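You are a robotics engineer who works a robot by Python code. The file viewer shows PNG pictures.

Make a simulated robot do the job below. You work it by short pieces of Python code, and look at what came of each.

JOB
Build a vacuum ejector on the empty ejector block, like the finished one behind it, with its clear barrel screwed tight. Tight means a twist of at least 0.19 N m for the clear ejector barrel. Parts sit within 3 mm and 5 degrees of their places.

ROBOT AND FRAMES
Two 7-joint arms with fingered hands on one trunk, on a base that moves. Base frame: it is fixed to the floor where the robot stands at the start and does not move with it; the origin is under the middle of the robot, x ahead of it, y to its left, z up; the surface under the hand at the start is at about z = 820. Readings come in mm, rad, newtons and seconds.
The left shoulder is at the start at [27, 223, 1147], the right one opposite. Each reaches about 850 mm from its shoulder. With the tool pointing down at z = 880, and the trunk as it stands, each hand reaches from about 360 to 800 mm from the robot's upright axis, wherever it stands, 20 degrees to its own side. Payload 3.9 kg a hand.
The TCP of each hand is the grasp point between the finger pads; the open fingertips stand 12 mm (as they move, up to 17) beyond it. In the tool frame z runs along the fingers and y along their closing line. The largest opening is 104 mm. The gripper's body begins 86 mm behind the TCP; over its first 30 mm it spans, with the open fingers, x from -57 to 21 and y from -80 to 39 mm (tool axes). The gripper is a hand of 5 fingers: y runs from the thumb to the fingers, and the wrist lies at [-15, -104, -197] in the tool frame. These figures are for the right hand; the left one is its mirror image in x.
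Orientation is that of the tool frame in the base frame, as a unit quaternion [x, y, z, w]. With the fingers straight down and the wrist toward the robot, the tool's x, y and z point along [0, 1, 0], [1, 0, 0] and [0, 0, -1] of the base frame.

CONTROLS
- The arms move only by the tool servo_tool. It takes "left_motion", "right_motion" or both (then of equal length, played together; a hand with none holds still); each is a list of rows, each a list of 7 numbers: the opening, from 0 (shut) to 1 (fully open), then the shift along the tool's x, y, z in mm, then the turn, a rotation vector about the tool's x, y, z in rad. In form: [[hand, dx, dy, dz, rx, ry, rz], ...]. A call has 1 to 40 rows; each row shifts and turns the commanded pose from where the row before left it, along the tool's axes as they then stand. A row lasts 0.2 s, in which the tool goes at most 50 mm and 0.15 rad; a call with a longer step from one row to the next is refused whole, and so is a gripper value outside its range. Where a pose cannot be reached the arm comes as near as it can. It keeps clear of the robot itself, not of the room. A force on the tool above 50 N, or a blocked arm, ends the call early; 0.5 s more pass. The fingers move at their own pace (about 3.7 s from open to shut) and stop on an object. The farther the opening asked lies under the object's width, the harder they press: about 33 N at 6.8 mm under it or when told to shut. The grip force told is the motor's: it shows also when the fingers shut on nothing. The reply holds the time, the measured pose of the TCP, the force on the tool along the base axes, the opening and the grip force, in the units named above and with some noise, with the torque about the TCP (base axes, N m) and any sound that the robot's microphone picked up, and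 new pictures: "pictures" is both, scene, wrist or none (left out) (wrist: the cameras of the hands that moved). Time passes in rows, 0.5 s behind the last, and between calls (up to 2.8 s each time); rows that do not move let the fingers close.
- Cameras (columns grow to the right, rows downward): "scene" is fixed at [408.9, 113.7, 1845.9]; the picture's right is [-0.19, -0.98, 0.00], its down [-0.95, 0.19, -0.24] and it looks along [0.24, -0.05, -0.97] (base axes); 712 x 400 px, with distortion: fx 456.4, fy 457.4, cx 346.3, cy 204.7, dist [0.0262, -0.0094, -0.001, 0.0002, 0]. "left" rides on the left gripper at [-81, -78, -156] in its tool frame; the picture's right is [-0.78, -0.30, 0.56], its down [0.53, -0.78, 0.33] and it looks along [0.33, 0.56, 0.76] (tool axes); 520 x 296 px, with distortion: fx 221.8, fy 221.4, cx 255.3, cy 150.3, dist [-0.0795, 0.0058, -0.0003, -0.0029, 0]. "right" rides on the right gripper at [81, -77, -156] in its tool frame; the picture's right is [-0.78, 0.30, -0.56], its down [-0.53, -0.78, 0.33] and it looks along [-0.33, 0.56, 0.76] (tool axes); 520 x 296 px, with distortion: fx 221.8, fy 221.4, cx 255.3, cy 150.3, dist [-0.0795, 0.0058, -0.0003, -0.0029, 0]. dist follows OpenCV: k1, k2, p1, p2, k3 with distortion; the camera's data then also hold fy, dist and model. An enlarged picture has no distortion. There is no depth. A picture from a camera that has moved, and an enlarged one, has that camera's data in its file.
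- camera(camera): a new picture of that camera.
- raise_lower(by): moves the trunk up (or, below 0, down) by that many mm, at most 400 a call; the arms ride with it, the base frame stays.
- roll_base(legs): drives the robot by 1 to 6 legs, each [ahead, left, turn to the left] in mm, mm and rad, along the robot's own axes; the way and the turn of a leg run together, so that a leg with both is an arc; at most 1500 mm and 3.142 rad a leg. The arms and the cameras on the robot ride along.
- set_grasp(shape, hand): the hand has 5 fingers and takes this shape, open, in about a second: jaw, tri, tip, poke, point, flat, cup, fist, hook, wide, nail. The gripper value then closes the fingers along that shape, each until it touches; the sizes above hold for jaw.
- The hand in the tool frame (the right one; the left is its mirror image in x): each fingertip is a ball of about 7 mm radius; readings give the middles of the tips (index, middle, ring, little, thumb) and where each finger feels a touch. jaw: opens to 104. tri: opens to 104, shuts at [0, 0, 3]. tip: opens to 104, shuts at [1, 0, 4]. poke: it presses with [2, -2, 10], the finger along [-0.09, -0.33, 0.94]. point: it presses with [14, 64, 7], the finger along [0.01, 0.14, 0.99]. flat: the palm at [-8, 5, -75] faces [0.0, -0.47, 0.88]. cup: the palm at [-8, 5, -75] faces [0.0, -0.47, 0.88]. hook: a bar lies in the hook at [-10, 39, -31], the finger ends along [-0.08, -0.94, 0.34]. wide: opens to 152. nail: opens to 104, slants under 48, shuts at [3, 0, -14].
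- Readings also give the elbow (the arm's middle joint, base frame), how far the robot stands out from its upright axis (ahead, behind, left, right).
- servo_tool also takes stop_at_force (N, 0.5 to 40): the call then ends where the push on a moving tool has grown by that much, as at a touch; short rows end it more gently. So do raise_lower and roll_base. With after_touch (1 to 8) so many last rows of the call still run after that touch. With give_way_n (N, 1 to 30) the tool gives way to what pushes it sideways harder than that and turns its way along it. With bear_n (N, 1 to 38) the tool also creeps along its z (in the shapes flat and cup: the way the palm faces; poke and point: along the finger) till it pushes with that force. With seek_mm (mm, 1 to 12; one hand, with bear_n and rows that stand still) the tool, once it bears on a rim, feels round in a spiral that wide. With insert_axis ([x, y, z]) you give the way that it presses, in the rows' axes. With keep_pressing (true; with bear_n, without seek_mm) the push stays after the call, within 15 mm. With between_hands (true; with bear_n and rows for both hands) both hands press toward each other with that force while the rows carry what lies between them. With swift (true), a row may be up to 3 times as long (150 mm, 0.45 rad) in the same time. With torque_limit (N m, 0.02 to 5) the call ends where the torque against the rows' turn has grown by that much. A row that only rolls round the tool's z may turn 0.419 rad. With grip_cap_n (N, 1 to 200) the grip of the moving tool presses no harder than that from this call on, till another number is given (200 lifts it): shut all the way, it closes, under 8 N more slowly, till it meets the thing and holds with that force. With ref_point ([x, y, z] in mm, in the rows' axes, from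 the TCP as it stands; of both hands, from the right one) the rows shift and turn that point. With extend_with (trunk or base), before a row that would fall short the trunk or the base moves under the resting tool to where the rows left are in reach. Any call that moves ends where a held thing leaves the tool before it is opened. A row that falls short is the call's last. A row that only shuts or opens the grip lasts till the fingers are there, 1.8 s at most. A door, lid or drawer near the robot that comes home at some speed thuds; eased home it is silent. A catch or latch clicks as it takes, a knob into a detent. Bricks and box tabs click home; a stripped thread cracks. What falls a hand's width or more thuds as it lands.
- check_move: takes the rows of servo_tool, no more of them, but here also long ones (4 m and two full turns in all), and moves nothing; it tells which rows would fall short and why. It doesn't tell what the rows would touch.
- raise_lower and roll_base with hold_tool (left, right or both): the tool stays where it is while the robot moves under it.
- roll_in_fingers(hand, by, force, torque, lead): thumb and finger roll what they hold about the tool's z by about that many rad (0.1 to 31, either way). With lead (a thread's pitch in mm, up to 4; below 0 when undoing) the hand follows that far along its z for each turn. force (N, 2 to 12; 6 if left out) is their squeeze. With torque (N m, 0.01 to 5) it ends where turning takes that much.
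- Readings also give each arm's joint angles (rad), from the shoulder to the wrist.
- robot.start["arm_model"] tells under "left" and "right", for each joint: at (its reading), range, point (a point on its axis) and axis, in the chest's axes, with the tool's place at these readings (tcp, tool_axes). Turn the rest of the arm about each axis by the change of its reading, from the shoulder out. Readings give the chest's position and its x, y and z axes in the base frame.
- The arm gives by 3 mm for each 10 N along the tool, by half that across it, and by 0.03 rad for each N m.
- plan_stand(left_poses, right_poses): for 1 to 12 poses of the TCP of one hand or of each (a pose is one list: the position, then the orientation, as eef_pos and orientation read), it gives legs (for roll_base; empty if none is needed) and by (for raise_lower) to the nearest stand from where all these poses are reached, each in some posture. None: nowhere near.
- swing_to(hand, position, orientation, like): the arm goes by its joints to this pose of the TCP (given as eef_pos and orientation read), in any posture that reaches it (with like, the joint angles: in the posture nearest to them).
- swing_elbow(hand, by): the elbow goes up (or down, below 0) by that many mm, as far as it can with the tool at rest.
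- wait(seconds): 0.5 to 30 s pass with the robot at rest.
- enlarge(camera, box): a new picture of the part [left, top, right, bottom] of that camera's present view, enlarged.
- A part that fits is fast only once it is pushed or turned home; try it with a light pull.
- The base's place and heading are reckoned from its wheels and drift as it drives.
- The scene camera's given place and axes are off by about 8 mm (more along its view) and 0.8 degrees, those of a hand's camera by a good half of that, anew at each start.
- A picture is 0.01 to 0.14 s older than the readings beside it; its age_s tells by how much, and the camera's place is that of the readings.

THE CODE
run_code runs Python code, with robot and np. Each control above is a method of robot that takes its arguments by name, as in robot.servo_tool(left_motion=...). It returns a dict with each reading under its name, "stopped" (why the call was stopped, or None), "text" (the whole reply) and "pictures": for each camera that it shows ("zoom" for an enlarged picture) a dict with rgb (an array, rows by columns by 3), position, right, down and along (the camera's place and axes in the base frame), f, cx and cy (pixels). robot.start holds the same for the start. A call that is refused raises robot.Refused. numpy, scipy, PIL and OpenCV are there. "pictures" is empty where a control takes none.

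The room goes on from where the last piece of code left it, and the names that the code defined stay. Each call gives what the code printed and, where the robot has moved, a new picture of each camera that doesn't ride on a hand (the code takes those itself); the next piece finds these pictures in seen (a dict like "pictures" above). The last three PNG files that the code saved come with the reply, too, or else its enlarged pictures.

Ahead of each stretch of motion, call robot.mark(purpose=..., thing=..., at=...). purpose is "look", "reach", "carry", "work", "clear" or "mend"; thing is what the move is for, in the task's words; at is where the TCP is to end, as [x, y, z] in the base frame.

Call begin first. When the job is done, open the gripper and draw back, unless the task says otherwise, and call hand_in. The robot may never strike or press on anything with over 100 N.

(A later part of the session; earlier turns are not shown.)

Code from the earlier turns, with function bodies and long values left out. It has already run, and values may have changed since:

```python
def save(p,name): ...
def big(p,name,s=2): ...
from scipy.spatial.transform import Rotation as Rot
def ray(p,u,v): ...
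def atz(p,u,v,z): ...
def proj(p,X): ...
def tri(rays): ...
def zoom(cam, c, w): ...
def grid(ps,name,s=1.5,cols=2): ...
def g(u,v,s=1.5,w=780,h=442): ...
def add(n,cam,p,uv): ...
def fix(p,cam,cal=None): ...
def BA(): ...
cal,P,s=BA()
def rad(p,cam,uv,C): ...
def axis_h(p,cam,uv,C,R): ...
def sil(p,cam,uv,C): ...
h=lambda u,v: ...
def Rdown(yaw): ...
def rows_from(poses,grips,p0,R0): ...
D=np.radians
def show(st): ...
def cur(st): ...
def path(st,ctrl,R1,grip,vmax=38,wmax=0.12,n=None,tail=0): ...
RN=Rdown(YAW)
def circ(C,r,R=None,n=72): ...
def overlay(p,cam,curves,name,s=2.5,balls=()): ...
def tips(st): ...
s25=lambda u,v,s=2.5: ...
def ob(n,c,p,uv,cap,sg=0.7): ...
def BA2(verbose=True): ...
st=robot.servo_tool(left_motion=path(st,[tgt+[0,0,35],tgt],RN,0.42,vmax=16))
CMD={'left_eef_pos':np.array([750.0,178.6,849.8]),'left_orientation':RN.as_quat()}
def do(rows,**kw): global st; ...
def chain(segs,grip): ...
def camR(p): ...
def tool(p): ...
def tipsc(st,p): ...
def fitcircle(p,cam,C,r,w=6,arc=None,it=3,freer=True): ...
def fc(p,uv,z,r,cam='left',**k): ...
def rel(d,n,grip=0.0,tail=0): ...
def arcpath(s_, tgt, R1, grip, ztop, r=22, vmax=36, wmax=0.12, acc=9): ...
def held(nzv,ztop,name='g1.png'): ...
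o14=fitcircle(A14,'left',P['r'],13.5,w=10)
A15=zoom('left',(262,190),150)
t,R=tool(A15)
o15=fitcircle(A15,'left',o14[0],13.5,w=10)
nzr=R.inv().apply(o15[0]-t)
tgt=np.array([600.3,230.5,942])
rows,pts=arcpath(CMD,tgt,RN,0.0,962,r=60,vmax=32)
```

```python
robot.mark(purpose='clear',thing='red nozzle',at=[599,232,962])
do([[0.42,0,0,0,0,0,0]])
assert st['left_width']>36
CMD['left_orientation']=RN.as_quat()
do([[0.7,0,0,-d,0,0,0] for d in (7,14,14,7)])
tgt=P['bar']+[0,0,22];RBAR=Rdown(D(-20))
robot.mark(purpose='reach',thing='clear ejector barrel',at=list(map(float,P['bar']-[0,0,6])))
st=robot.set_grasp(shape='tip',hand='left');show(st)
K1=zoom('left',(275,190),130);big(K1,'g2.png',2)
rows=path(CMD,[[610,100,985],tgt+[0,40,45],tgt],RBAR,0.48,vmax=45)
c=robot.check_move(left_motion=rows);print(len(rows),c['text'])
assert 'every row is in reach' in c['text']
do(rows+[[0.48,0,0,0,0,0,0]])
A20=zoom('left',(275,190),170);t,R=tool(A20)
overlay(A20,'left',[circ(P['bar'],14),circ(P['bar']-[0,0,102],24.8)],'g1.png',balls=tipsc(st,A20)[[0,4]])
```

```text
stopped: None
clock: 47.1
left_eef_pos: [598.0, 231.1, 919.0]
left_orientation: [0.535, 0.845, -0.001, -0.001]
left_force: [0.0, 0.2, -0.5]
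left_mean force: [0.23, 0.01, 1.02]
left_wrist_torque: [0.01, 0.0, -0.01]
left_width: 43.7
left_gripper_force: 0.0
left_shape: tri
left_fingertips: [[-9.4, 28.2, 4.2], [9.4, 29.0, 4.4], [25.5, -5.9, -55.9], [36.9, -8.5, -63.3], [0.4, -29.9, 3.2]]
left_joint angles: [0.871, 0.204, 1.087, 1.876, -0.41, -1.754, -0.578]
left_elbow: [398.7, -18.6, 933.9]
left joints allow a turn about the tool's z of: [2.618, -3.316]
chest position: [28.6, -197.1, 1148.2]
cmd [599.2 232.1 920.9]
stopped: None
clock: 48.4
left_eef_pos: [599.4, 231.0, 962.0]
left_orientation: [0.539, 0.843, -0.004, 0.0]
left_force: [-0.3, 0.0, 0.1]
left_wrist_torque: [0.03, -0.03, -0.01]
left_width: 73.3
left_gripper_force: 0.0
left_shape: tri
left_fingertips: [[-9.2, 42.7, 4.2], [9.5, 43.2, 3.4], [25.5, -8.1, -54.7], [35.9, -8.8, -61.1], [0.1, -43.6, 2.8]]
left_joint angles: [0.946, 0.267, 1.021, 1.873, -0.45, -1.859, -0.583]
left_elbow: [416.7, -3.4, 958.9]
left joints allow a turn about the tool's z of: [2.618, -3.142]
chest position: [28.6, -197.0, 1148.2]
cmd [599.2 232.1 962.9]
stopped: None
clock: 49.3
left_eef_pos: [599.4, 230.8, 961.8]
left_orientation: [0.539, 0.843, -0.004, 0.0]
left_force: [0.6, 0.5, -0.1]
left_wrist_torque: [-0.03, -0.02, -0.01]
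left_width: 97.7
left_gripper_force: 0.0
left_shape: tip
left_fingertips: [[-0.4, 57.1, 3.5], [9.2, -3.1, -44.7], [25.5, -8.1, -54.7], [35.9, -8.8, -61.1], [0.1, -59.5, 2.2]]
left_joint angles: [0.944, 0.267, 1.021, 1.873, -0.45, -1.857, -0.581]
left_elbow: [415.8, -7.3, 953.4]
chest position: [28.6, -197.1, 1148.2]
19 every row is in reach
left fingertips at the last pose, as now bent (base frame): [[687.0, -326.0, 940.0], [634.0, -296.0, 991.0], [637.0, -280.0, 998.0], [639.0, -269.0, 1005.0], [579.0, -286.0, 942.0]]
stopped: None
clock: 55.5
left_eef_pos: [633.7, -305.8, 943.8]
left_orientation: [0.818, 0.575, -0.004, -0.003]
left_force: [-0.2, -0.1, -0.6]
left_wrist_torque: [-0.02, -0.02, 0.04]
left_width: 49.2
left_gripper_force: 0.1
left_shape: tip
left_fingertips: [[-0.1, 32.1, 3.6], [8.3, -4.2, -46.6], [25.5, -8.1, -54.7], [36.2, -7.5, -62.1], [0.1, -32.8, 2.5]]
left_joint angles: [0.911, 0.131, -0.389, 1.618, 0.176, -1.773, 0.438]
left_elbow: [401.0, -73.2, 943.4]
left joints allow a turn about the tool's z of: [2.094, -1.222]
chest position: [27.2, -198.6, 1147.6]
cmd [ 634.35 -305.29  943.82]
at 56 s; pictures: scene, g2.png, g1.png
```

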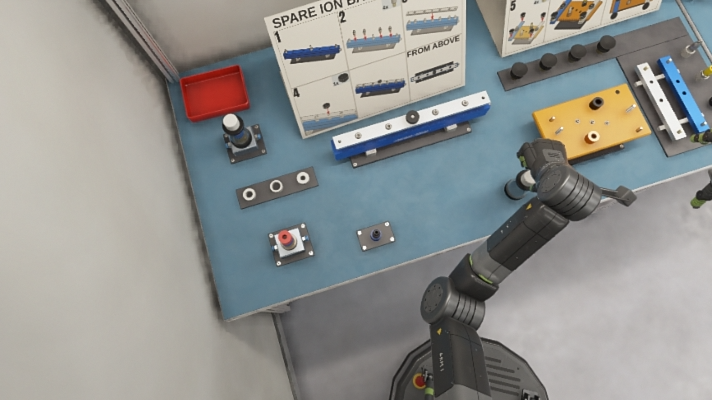

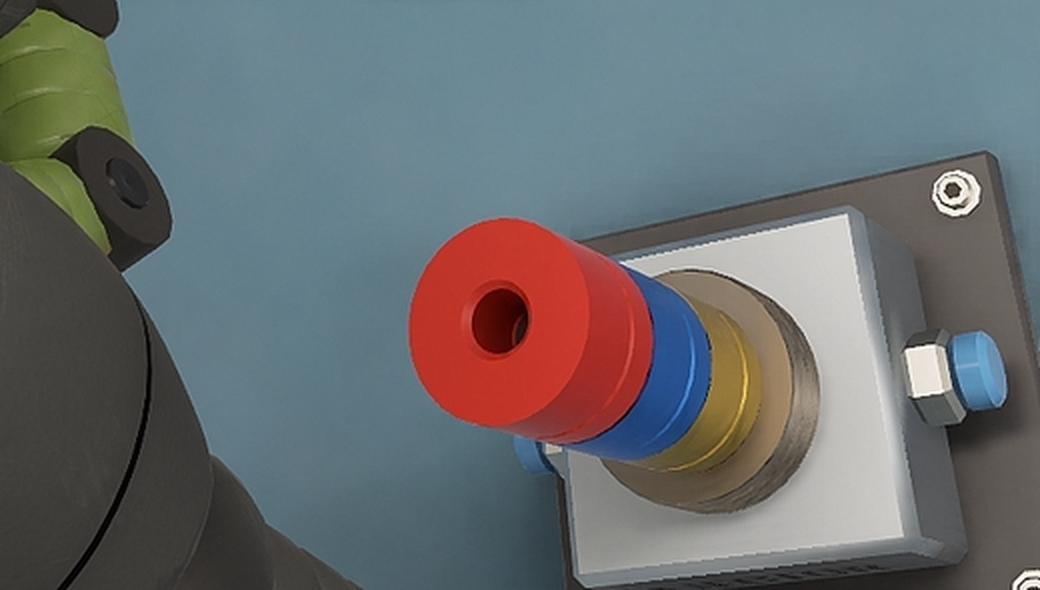

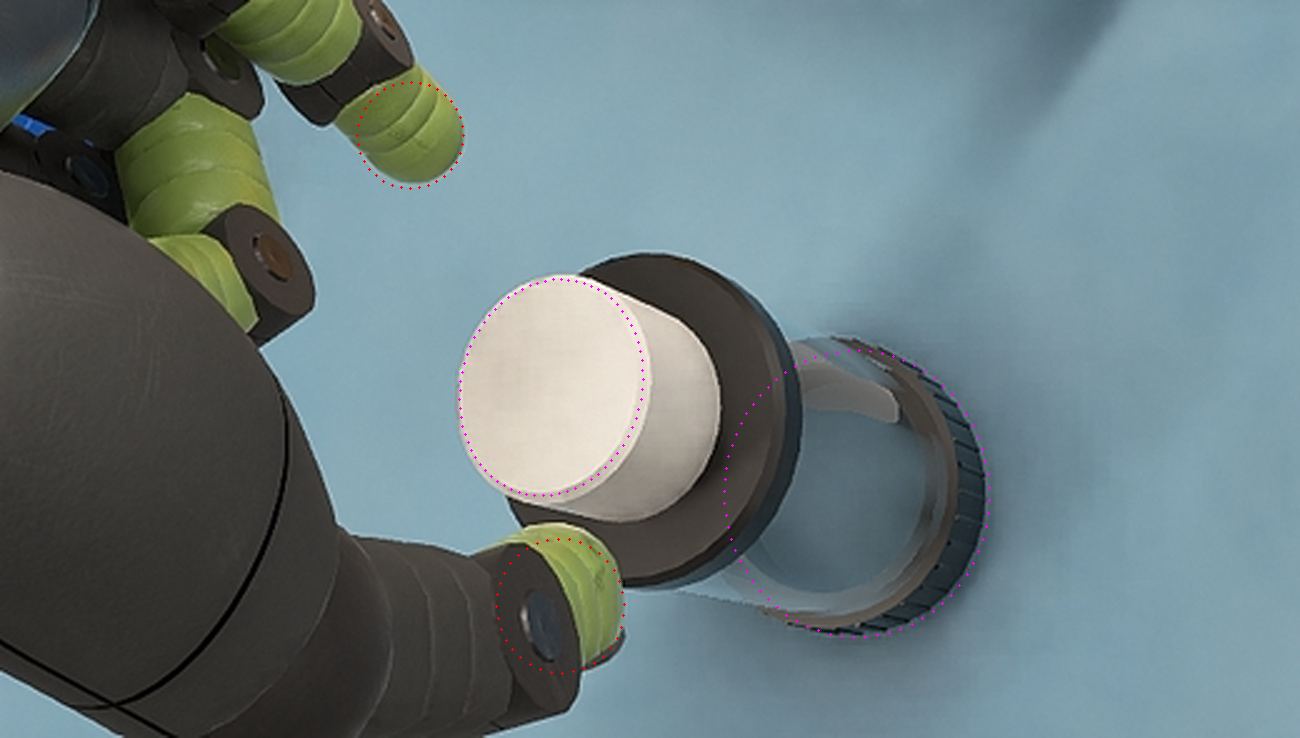

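```python
o20=fitcircle(A20,'left',P['bar']-[0,0,1.2],15,w=4);t,R=tool(A20);print(o20,t,R.inv().apply(o20[0]-t))
d=o20[0]-t;d[2]=P['bar'][2]-6-t[2];print(d)
do(path(CMD,[CMD['left_eef_pos']+d],RBAR,0.42,vmax=11,tail=1))
A21=zoom('left',(275,190),170);t,R=tool(A21);o21=fitcircle(A21,'left',P['bar']-[0,0,1.2],15,w=5);print(o21,t,R.inv().apply(o21[0]-t))
def barrel_curves(top,ax=np.array([0,0,1.])):
    Rr_=Rot.align_vectors([ax],[[0,0,1]])[0]
    return [circ(top-ax*z_,r_,Rr_) for z_,r_ in [(1.2,15),(20,15),(30,23.5),(90,25),(102,25)]]
overlay(A21,'left',barrel_curves(o21[0]+[0,0,1.2]),'g1.png',balls=tipsc(st,A21)[[0,4]])
```

```text
(array([ 634.71, -305.02,  920.62]), np.float64(14.942292452867505), np.float64(0.055031649331500176), array([219.6 , 154.14])) [ 634.5  -307.11  943.14] [ 2.11 -0.37 22.52]
[  0.21   2.1  -27.33]
stopped: None
clock: 56.8
left_eef_pos: [635.0, -303.8, 917.0]
left_orientation: [0.818, 0.576, -0.003, -0.001]
left_force: [-0.6, -0.1, 0.3]
left_wrist_torque: [0.03, 0.02, -0.01]
left_width: 42.9
left_gripper_force: 0.0
left_shape: tip
left_fingertips: [[0.4, 29.4, 3.5], [8.3, -4.2, -46.6], [25.5, -8.1, -54.7], [36.2, -7.5, -62.1], [0.6, -30.0, 2.9]]
left_joint angles: [0.902, 0.225, -0.501, 1.616, 0.269, -1.696, 0.543]
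left_elbow: [405.0, -41.8, 943.9]
left joints allow a turn about the tool's z of: [2.094, -1.396]
chest position: [27.4, -198.5, 1147.2]
cmd [ 634.56 -303.19  916.49]
(array([ 636.75, -305.56,  920.62]), np.float64(14.932057653231922), np.float64(0.06250728978809406), array([178.65, 135.11])) [ 636.9  -305.97  917.66] [ 0.32 -0.29 -2.96]
at 57 s; pictures: scene, g1.png
```

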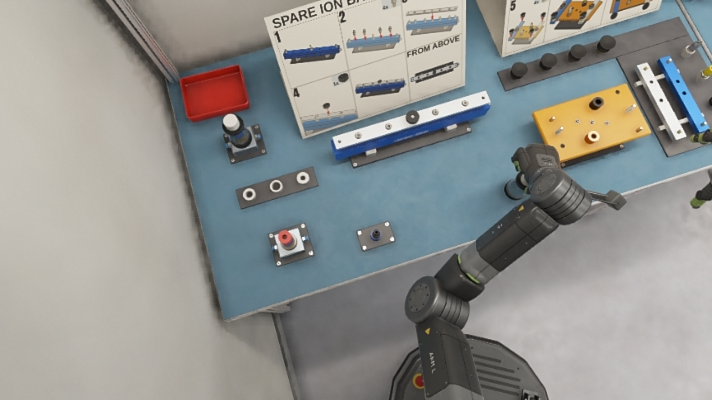

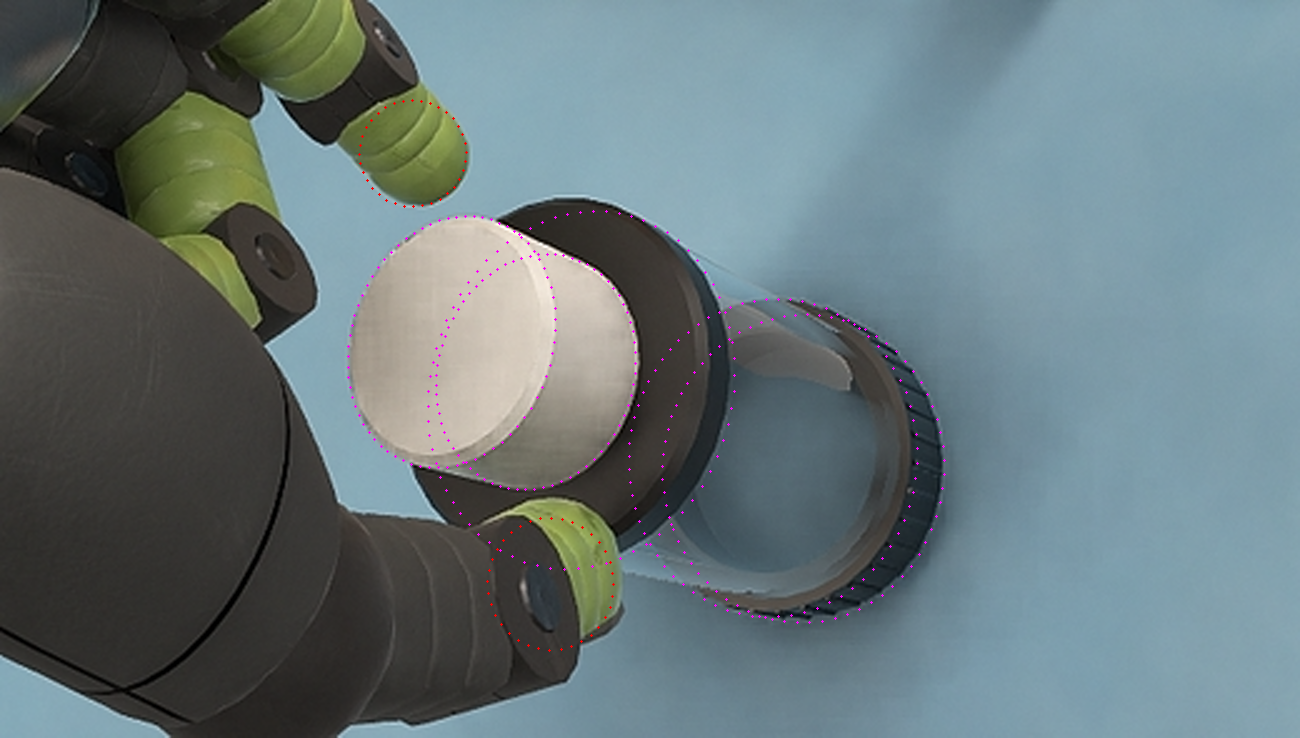

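```python
do([[0,0,0,1.5,0,0,0]]+[[0,0,0,0,0,0,0]]*6,grip_cap_n=20)
A22=zoom('left',(275,190),170);t,R=tool(A22);o22=fitcircle(A22,'left',o21[0],15,w=8);nzw=R.inv().apply(o22[0]-t);print(o22,t,nzw)
overlay(A22,'left',barrel_curves(o22[0]+[0,0,1.2]),'g1.png',balls=tipsc(st,A22)[[0,4]])
```

```text
stopped: None
clock: 58.6
left_eef_pos: [633.8, -305.6, 914.7]
left_orientation: [0.818, 0.576, -0.003, -0.001]
left_force: [1.1, -0.7, -1.1]
left_mean force: [-0.03, 0.18, 0.11]
left_wrist_torque: [-0.06, 0.0, 0.02]
left_width: 24.8
left_gripper_force: 19.8
left_shape: tip
left_fingertips: [[-9.9, 17.3, 2.9], [8.7, -4.7, -55.1], [23.8, -6.5, -63.0], [36.5, -7.5, -67.7], [3.7, -18.5, 2.2]]
left_touch: [[-7.6, 14.6, 4.7], -, -, -, [2.4, -13.1, 3.0]]
left_joint angles: [0.897, 0.225, -0.501, 1.616, 0.267, -1.693, 0.543]
left_elbow: [405.9, -46.7, 938.8]
left joints allow a turn about the tool's z of: [2.094, -1.396]
chest position: [27.2, -198.6, 1147.2]
cmd [ 634.56 -303.19  914.99]
(array([ 638.36, -308.08,  920.62]), np.float64(14.432125794901866), np.float64(0.14589597914347685), array([174.01, 122.39])) [ 635.96 -306.33  915.27] [-0.84  2.82 -5.36]
at 59 s; pictures: scene, g1.png
```

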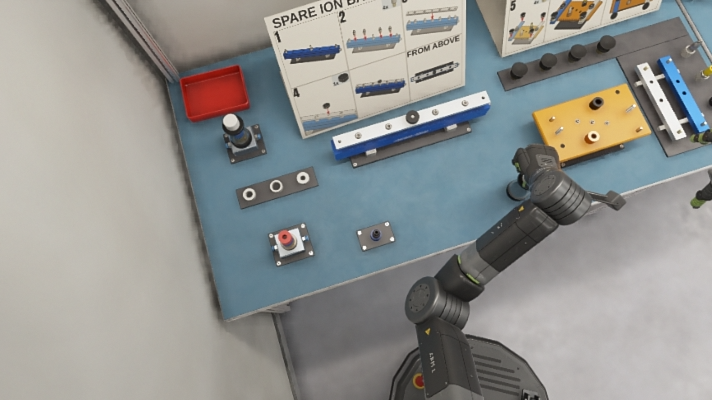

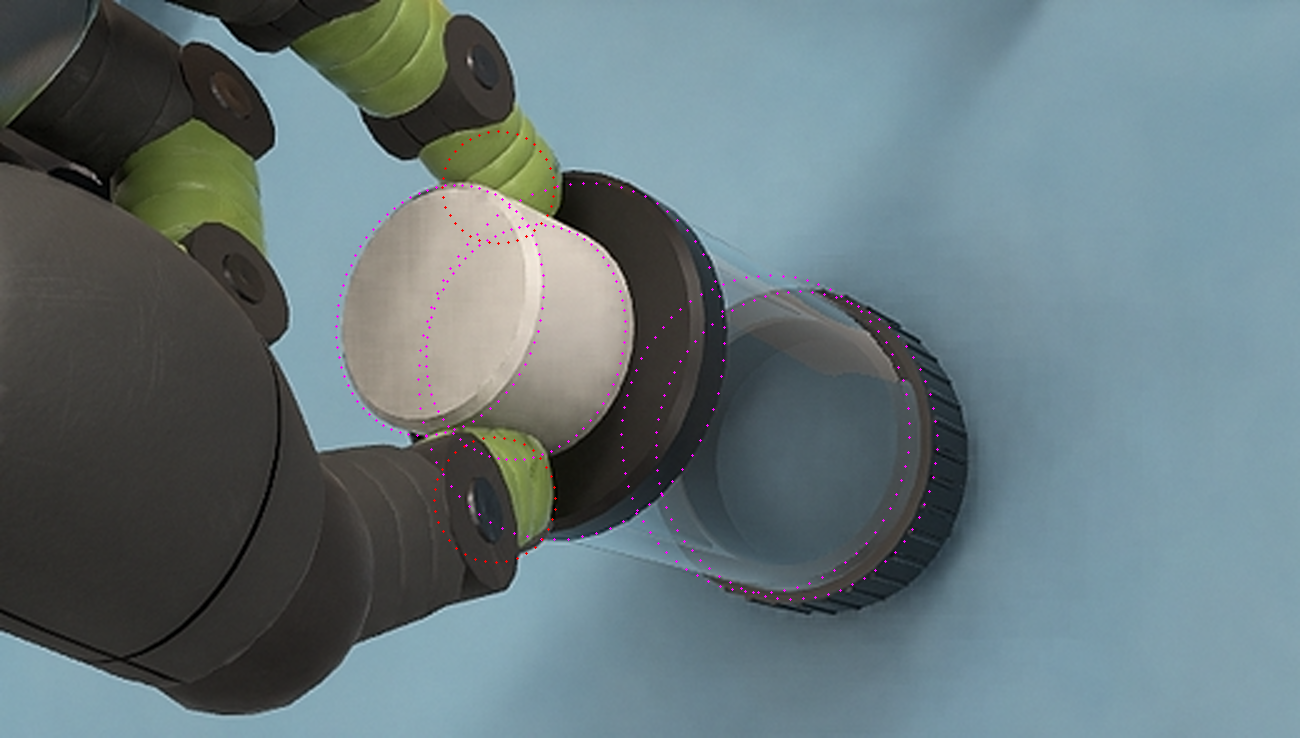

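```python
do([[0,0,0,0,0,0,0]]*3,grip_cap_n=9)
A23=zoom('left',(275,190),170);t,R=tool(A23);o23=fitcircle(A23,'left',o22[0],15,w=8);nzw=R.inv().apply(o23[0]-t);print(o23,t,nzw)
overlay(A23,'left',barrel_curves(o23[0]+[0,0,1.2]),'g1.png',balls=tipsc(st,A23)[[0,4]])
```

```text
stopped: None
clock: 59.8
left_eef_pos: [633.9, -305.1, 915.0]
left_orientation: [0.818, 0.576, -0.003, -0.001]
left_force: [0.0, -0.5, 2.8]
left_mean force: [-0.1, -0.08, 0.34]
left_wrist_torque: [0.0, 0.06, 0.04]
left_width: 23.4
left_gripper_force: 9.2
left_shape: tip
left_fingertips: [[0.1, 18.9, 4.1], [9.1, -2.5, -59.2], [24.9, -4.2, -65.3], [36.9, -5.0, -69.2], [-4.7, -18.8, 2.1]]
left_touch: [[-0.5, 14.4, 3.6], -, -, -, [-3.9, -14.1, 3.1]]
left_joint angles: [0.899, 0.225, -0.501, 1.616, 0.269, -1.693, 0.541]
left_elbow: [405.8, -43.5, 944.1]
left joints allow a turn about the tool's z of: [2.094, -1.396]
chest position: [26.9, -198.6, 1147.2]
cmd [ 634.56 -303.19  914.99]
(array([ 638.66, -307.54,  920.62]), np.float64(14.727854374750917), np.float64(0.12569801412661796), array([174.01, 122.21])) [ 636.04 -305.84  915.5 ] [-0.73  3.   -5.14]
at 60 s; pictures: scene, g1.png
```

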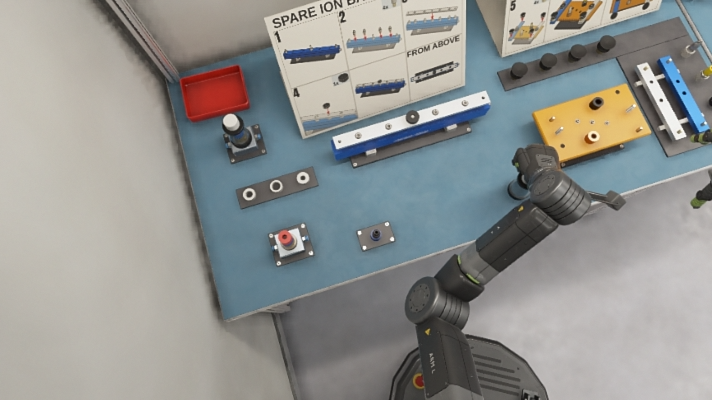

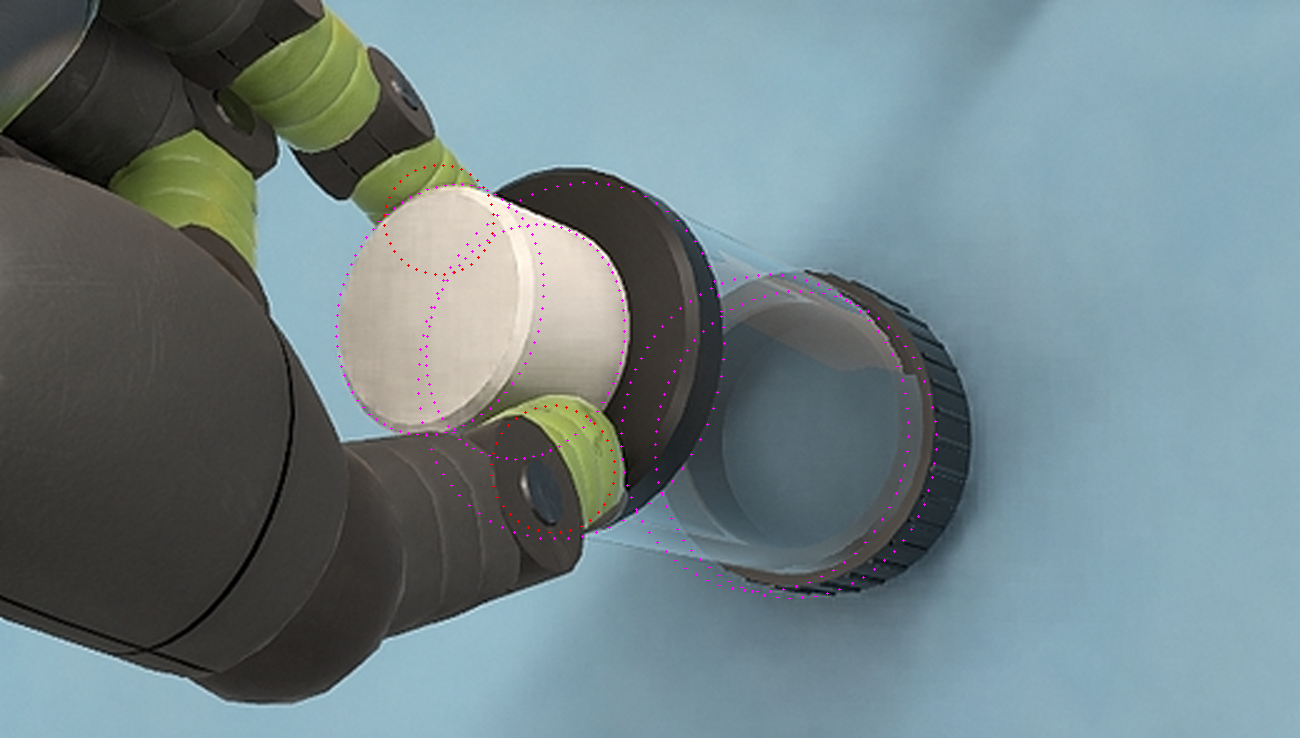

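```python
robot.mark(purpose='carry',thing='clear ejector barrel',at=[601,230,957])
do(path(CMD,[CMD['left_eef_pos']+[0,0,25],CMD['left_eef_pos']+[0,15,35]],RBAR,0.0,vmax=14))
A24=zoom('left',(275,190),170);t,R=tool(A24);o24=fitcircle(A24,'left',t+R.apply(nzw),15,w=8);print(o24,t,R.inv().apply(o24[0]-t))
overlay(A24,'left',barrel_curves(o24[0]+[0,0,1.2]),'g1.png',balls=tipsc(st,A24)[[0,4]])
q=robot.camera(camera='right')['pictures']['right'];u=proj(fix(q,'right'),t-[0,0,45])[0];print(u)
B24=zoom('right',u,150);overlay(B24,'right',barrel_curves(o24[0]+[0,0,1.2]),'g2.png')
```

```text
stopped: None
clock: 61.3
left_eef_pos: [636.6, -290.3, 949.8]
left_orientation: [0.818, 0.576, -0.003, -0.001]
left_force: [-0.3, 0.2, -1.0]
left_wrist_torque: [0.0, 0.01, 0.03]
left_width: 24.4
left_gripper_force: 9.0
left_shape: tip
left_fingertips: [[0.1, 18.9, 4.1], [9.1, -2.5, -59.2], [24.9, -4.2, -65.3], [36.9, -5.0, -69.2], [0.1, -19.9, 2.8]]
left_touch: [[-1.1, 14.9, 4.2], -, -, -, [0.2, -14.3, 3.3]]
left_joint angles: [0.944, 0.246, -0.464, 1.658, 0.305, -1.775, 0.52]
left_elbow: [413.5, -44.2, 953.9]
left joints allow a turn about the tool's z of: [2.094, -1.222]
chest position: [27.4, -198.5, 1147.2]
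cmd [ 634.56 -288.19  949.99]
(array([ 639.09, -289.56,  954.39]), np.float64(15.147538185070102), np.float64(0.12365629019386049), array([169.66, 127.11])) [ 636.42 -289.87  949.27] [ 1.18  2.38 -5.14]
[ 12.69 132.3 ]
at 61 s; pictures: scene, g1.png, g2.png
```

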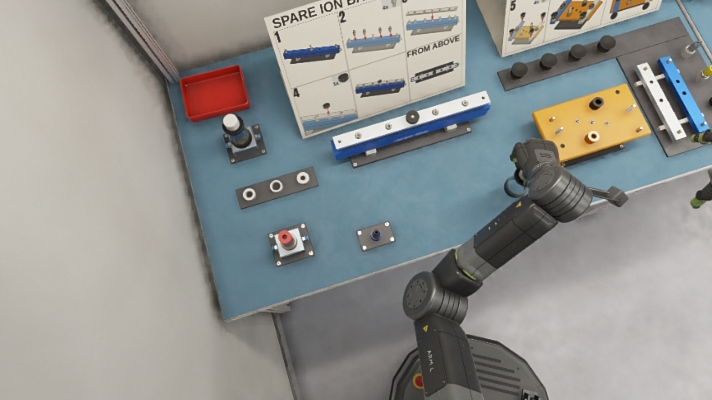

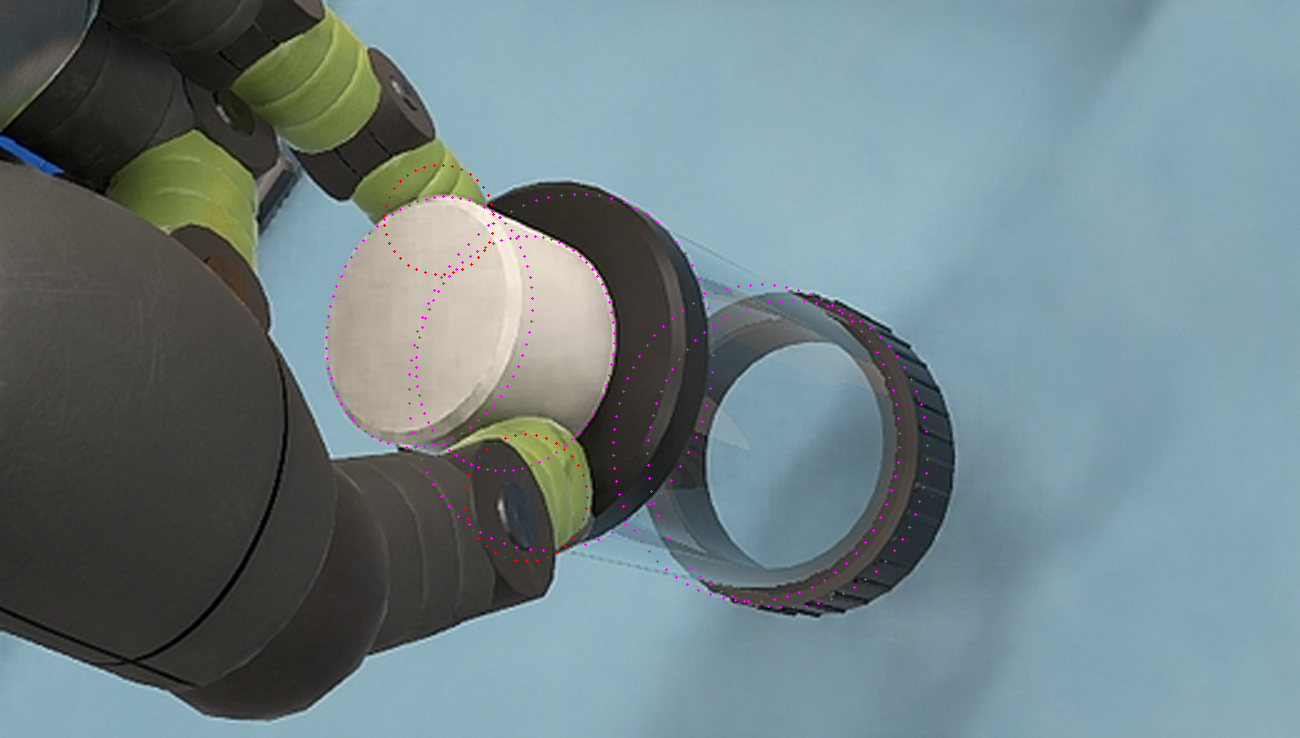

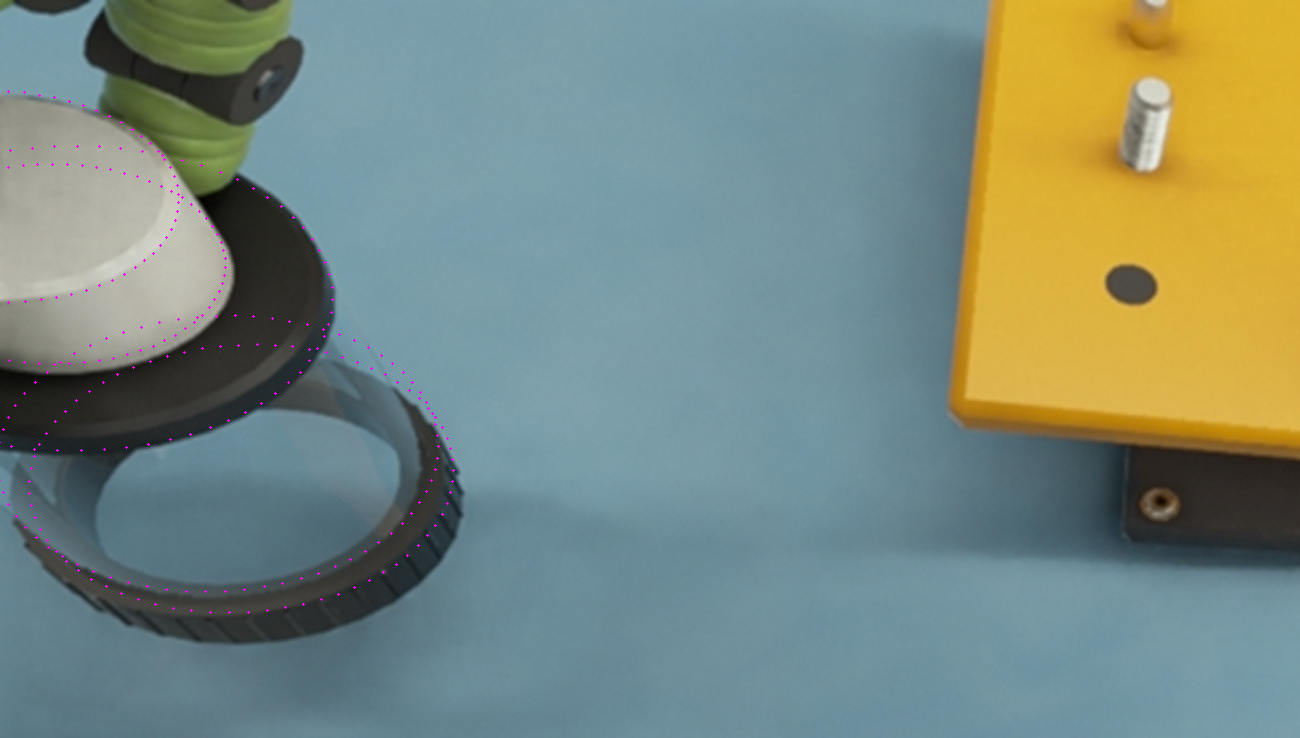

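```python
def barrel_pose(A,top0,bot0,name=None,extra=(),w=8,rr=24.7):
    q=fix(A,'left');top=np.array(top0,float);bot=np.array(bot0,float)
    az=np.degrees(np.arctan2(*(q['position']-bot)[[1,0]]))
    near=lambda a:abs((a-az+180)%360-180)<80
    far=lambda a:abs((a-az+180)%360-180)>100
    o=fitcircle(A,'left',top,14.95,w=5,arc=far,freer=False)
    b=fitcircle(A,'left',bot,rr,w=w,arc=near,freer=False)
    ax=o[0]-b[0];ax/=np.linalg.norm(ax)
    if name: overlay(A,'left',barrel_curves(o[0]+ax*1.2,ax)+list(extra),name)
    print('top',o[0],round(o[2],2),'bottom',b[0],round(b[2],2),'tilt deg',np.degrees(ax[:2]))
    return o[0],b[0],ax
_=barrel_pose(A21,o21[0],o21[0]-[0,0,100.8],w=4)
_=barrel_pose(A20,o20[0],o20[0]-[0,0,100.8],w=4)
t,R=tool(A24)
top,bot,ax=barrel_pose(A24,o24[0],o24[0]-[5,3,100.8],'g1.png')
overlay(B24,'right',barrel_curves(top+ax*1.2,ax),'g2.png')
Ttop=R.inv().apply(top-t);Tbot=R.inv().apply(bot-t);print(Ttop,Tbot)
```

```text
top [ 636.71 -305.59  920.62] 0.1 bottom [ 636.97 -305.73  819.82] 0.12 tilt deg [-0.15  0.08]
top [ 634.7  -305.05  920.62] 0.07 bottom [ 634.94 -304.99  819.82] 0.07 tilt deg [-0.14 -0.03]
top [ 639.35 -289.41  954.39] 0.11 bottom [ 634.91 -291.91  853.59] 0.07 tilt deg [2.52 1.42]
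[ 1.41  2.58 -5.14] [-2.05 -0.21 95.69]
at 61 s; pictures: g1.png, g2.png
```

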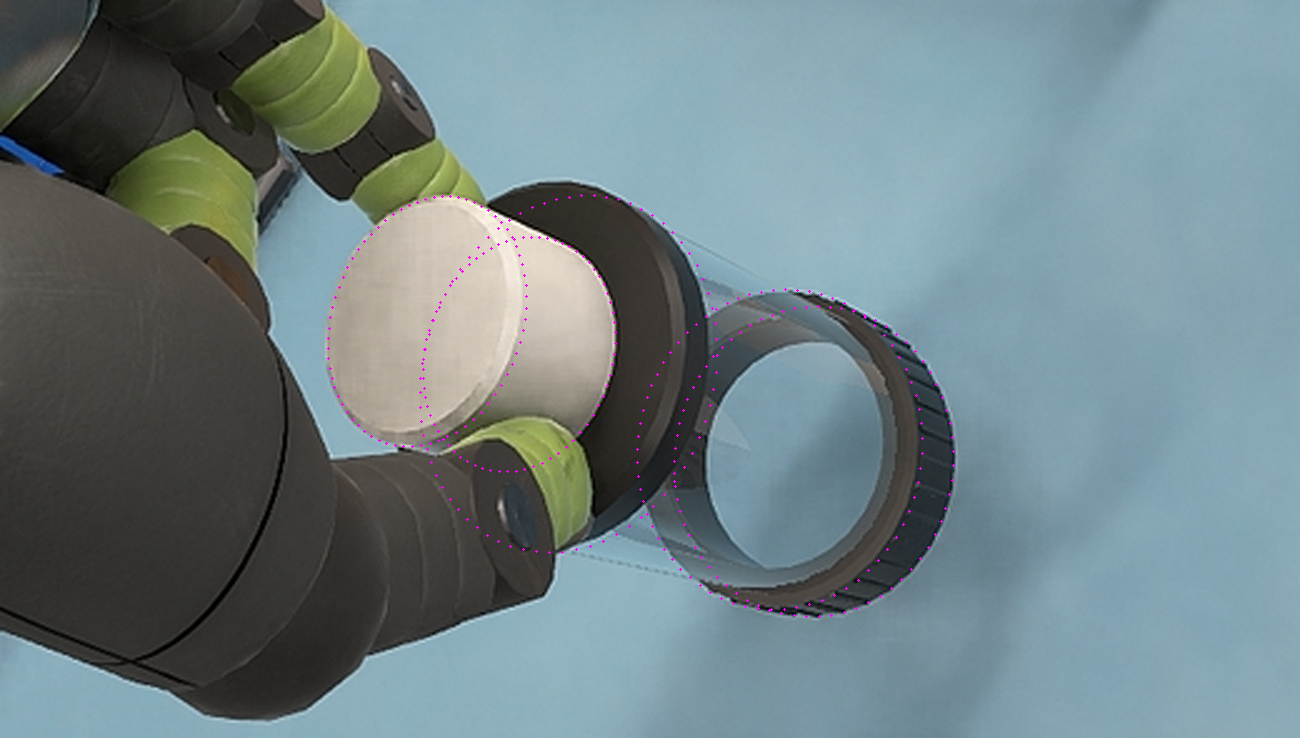

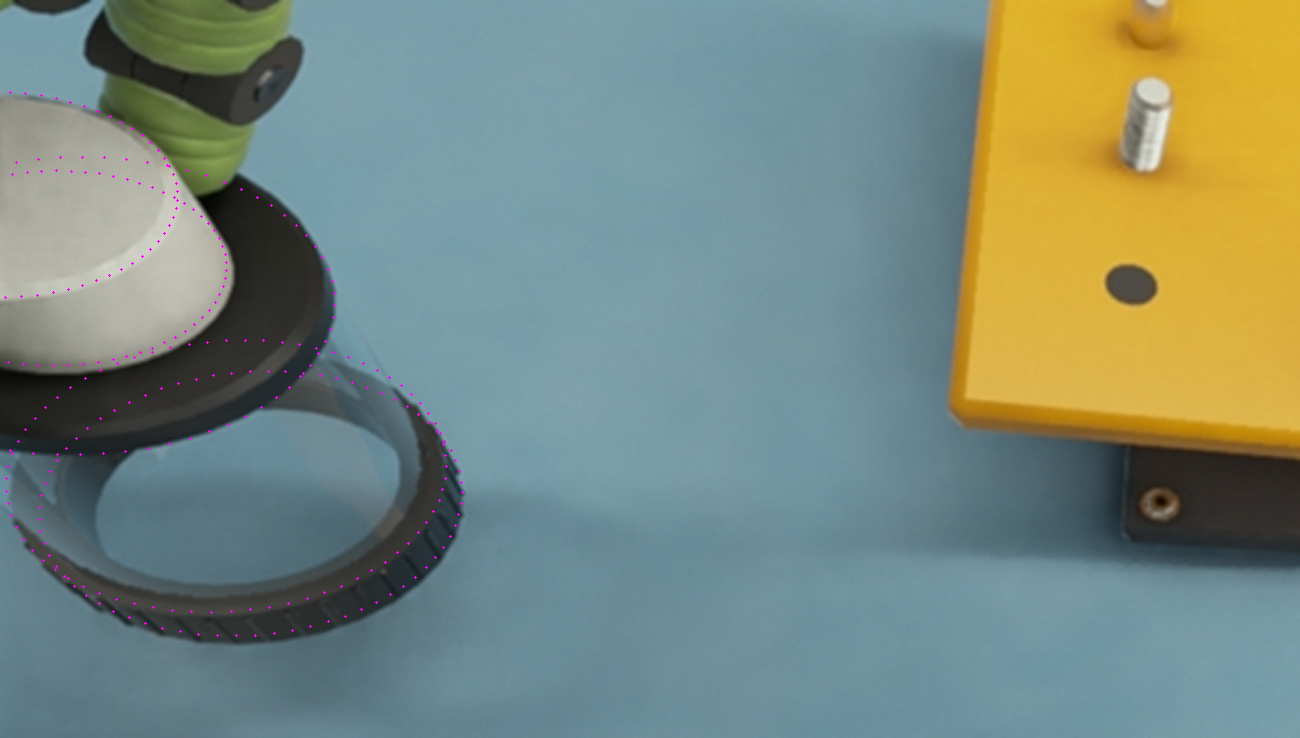

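```python
axT=(Tbot-Ttop)/np.linalg.norm(Tbot-Ttop)
RS=Rdown(D(45));RT=RS*Rot.align_vectors([[0,0,1]],[axT])[0]
tgt=np.array([600.8,230.5,940])-RT.apply(Tbot);print(tgt)
p0=CMD['left_eef_pos']
rows=path(CMD,[p0+[0,60,50],[625,60,1045],tgt+[0,-50,10],tgt],RT,0.0,vmax=38,tail=1)
c=robot.check_move(left_motion=rows);print(len(rows),c['text'])
assert 'every row is in reach' in c['text']
do(rows)
A25=zoom('left',(285,190),170);t,R=tool(A25)
top,bot,ax=barrel_pose(A25,t+R.apply(Ttop),t+R.apply(Tbot),'g1.png',extra=[circ(P['k']+[0,0,60],13.5),circ(P['k'],18.2),circ(P['efr'],1)])
print(R.inv().apply(top-t),R.inv().apply(bot-t))
```

```text
[ 599.95  227.91 1035.67]
22 every row is in reach
left fingertips at the last pose, as now bent (base frame): [[614.0, 241.0, 1030.0], [593.0, 230.0, 1093.0], [581.0, 239.0, 1101.0], [571.0, 247.0, 1105.0], [586.0, 213.0, 1030.0]]
stopped: None
clock: 66.6
left_eef_pos: [599.9, 228.3, 1033.4]
left_orientation: [0.383, 0.924, 0.016, -0.013]
left_force: [0.5, 0.3, -1.4]
left_wrist_torque: [0.03, -0.02, 0.01]
left_width: 24.5
left_gripper_force: 8.9
left_shape: tip
left_fingertips: [[0.1, 18.9, 4.1], [9.1, -2.5, -59.2], [24.9, -4.2, -65.3], [36.9, -5.0, -69.2], [0.1, -19.9, 2.8]]
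left_touch: [[-0.5, 14.7, 3.3], -, -, -, [-0.9, -13.3, 3.5]]
left_joint angles: [0.81, 1.759, -0.604, 1.855, 1.089, -1.553, 1.316]
left_elbow: [256.2, 303.7, 1194.3]
left joints allow a turn about the tool's z of: [2.443, -0.349]
chest position: [27.5, -195.5, 1148.6]
cmd [ 599.95  227.91 1035.67]
top [ 602.41  229.82 1038.34] 0.16 bottom [602.02 228.66 937.42] 0.08 tilt deg [0.22 0.66]
[ 1.84  2.67 -5.12] [-2.35 -0.54 95.67]
at 67 s; pictures: scene, g1.png
```

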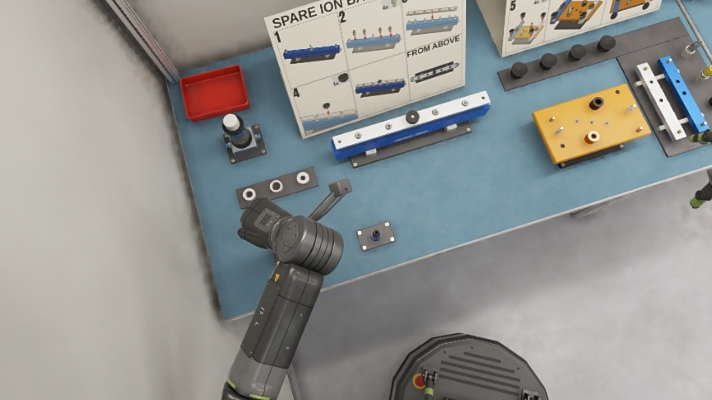

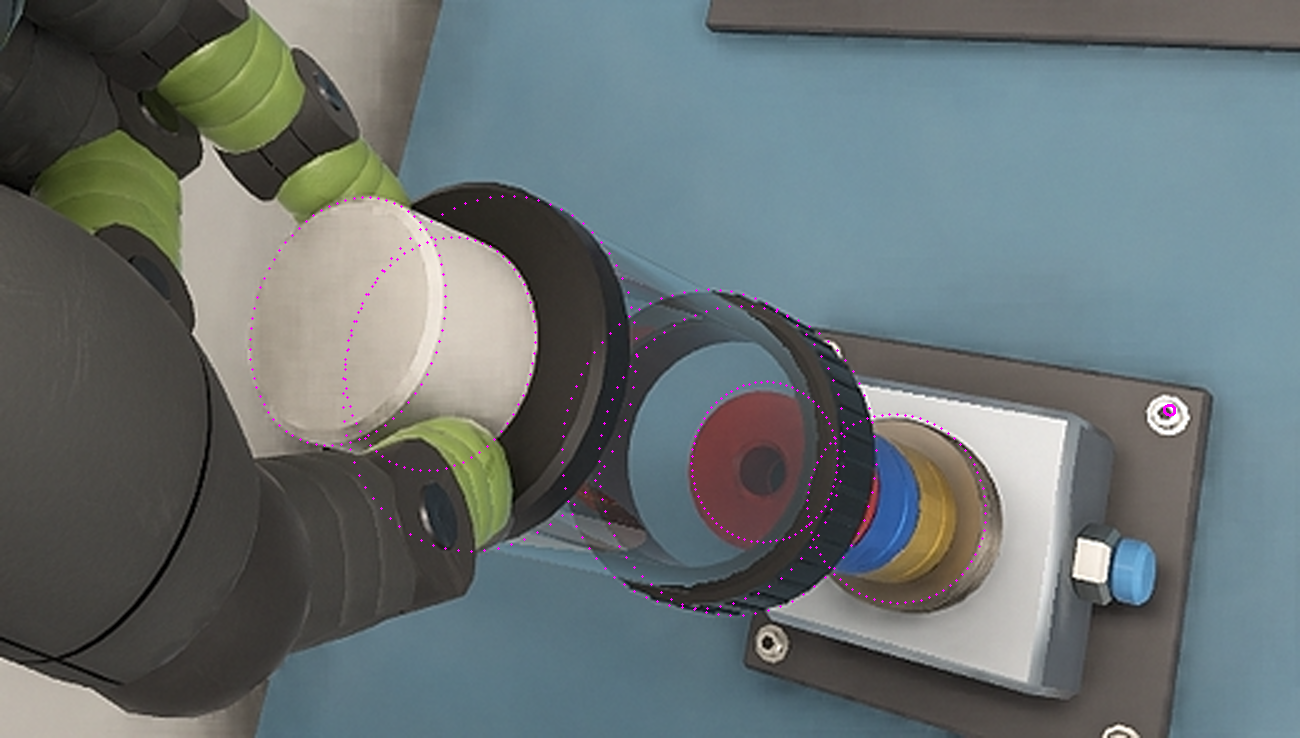

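```python
rk=fitcircle(A25,'left',P['k']+[0,0,60],13.5,w=6,arc=lambda a:30<a<200,freer=False);print(rk)
def level(ax,bot,t,goal):
    dR=Rot.align_vectors([[0,0,1]],[ax])[0]
    newt=goal+dR.apply(t-bot)
    return CMD['left_eef_pos']+(newt-t),dR*cur(CMD)[1]
tg,Rg=level(ax,bot,t,np.r_[rk[0][:2],876])
do(path(CMD,[np.r_[tg[:2],1020],tg],Rg,0.0,vmax=12,tail=1))
A26=zoom('left',(285,190),170);t,R=tool(A26)
top,bot,ax=barrel_pose(A26,t+R.apply(Ttop),t+R.apply(Tbot),'g1.png',extra=[circ(P['k'],18.2),circ(P['efr'],1),circ(P['enl'],1),circ(P['enr'],1)])
B26=zoom('left',(305,205),130);overlay(B26,'left',[circ(P['k'],18.2),circ(P['efr'],1),circ(P['enl'],1),circ(P['enr'],1),circ(P['efl'],1)],'g2.png')
```

```text
(array([601.37, 229.86, 923.51]), 13.5, np.float64(0.07063791896809679), array([303.4 , 187.52]))
stopped: None
clock: 68.8
left_eef_pos: [598.6, 227.1, 972.0]
left_orientation: [0.382, 0.924, 0.024, -0.012]
left_force: [-0.2, -0.2, -0.9]
left_wrist_torque: [0.03, -0.03, 0.0]
left_width: 24.4
left_gripper_force: 8.4
left_shape: tip
left_fingertips: [[0.1, 18.9, 4.1], [9.1, -2.5, -59.2], [24.9, -4.2, -65.3], [36.9, -5.0, -69.2], [2.5, -20.6, 2.5]]
left_touch: [[-0.1, 14.5, 4.0], -, -, -, [2.0, -13.7, 3.1]]
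left_joint angles: [0.754, 1.782, -0.763, 1.906, 1.016, -1.391, 1.459]
left_elbow: [253.6, 301.3, 1197.0]
left joints allow a turn about the tool's z of: [2.793, -0.698]
chest position: [27.5, -195.5, 1148.6]
cmd [598.94 228.01 974.23]
top [600.3  229.63 978.11] 0.09 bottom [600.33 230.12 877.19] 0.1 tilt deg [-0.02 -0.28]
at 69 s; pictures: scene, g1.png, g2.png
```

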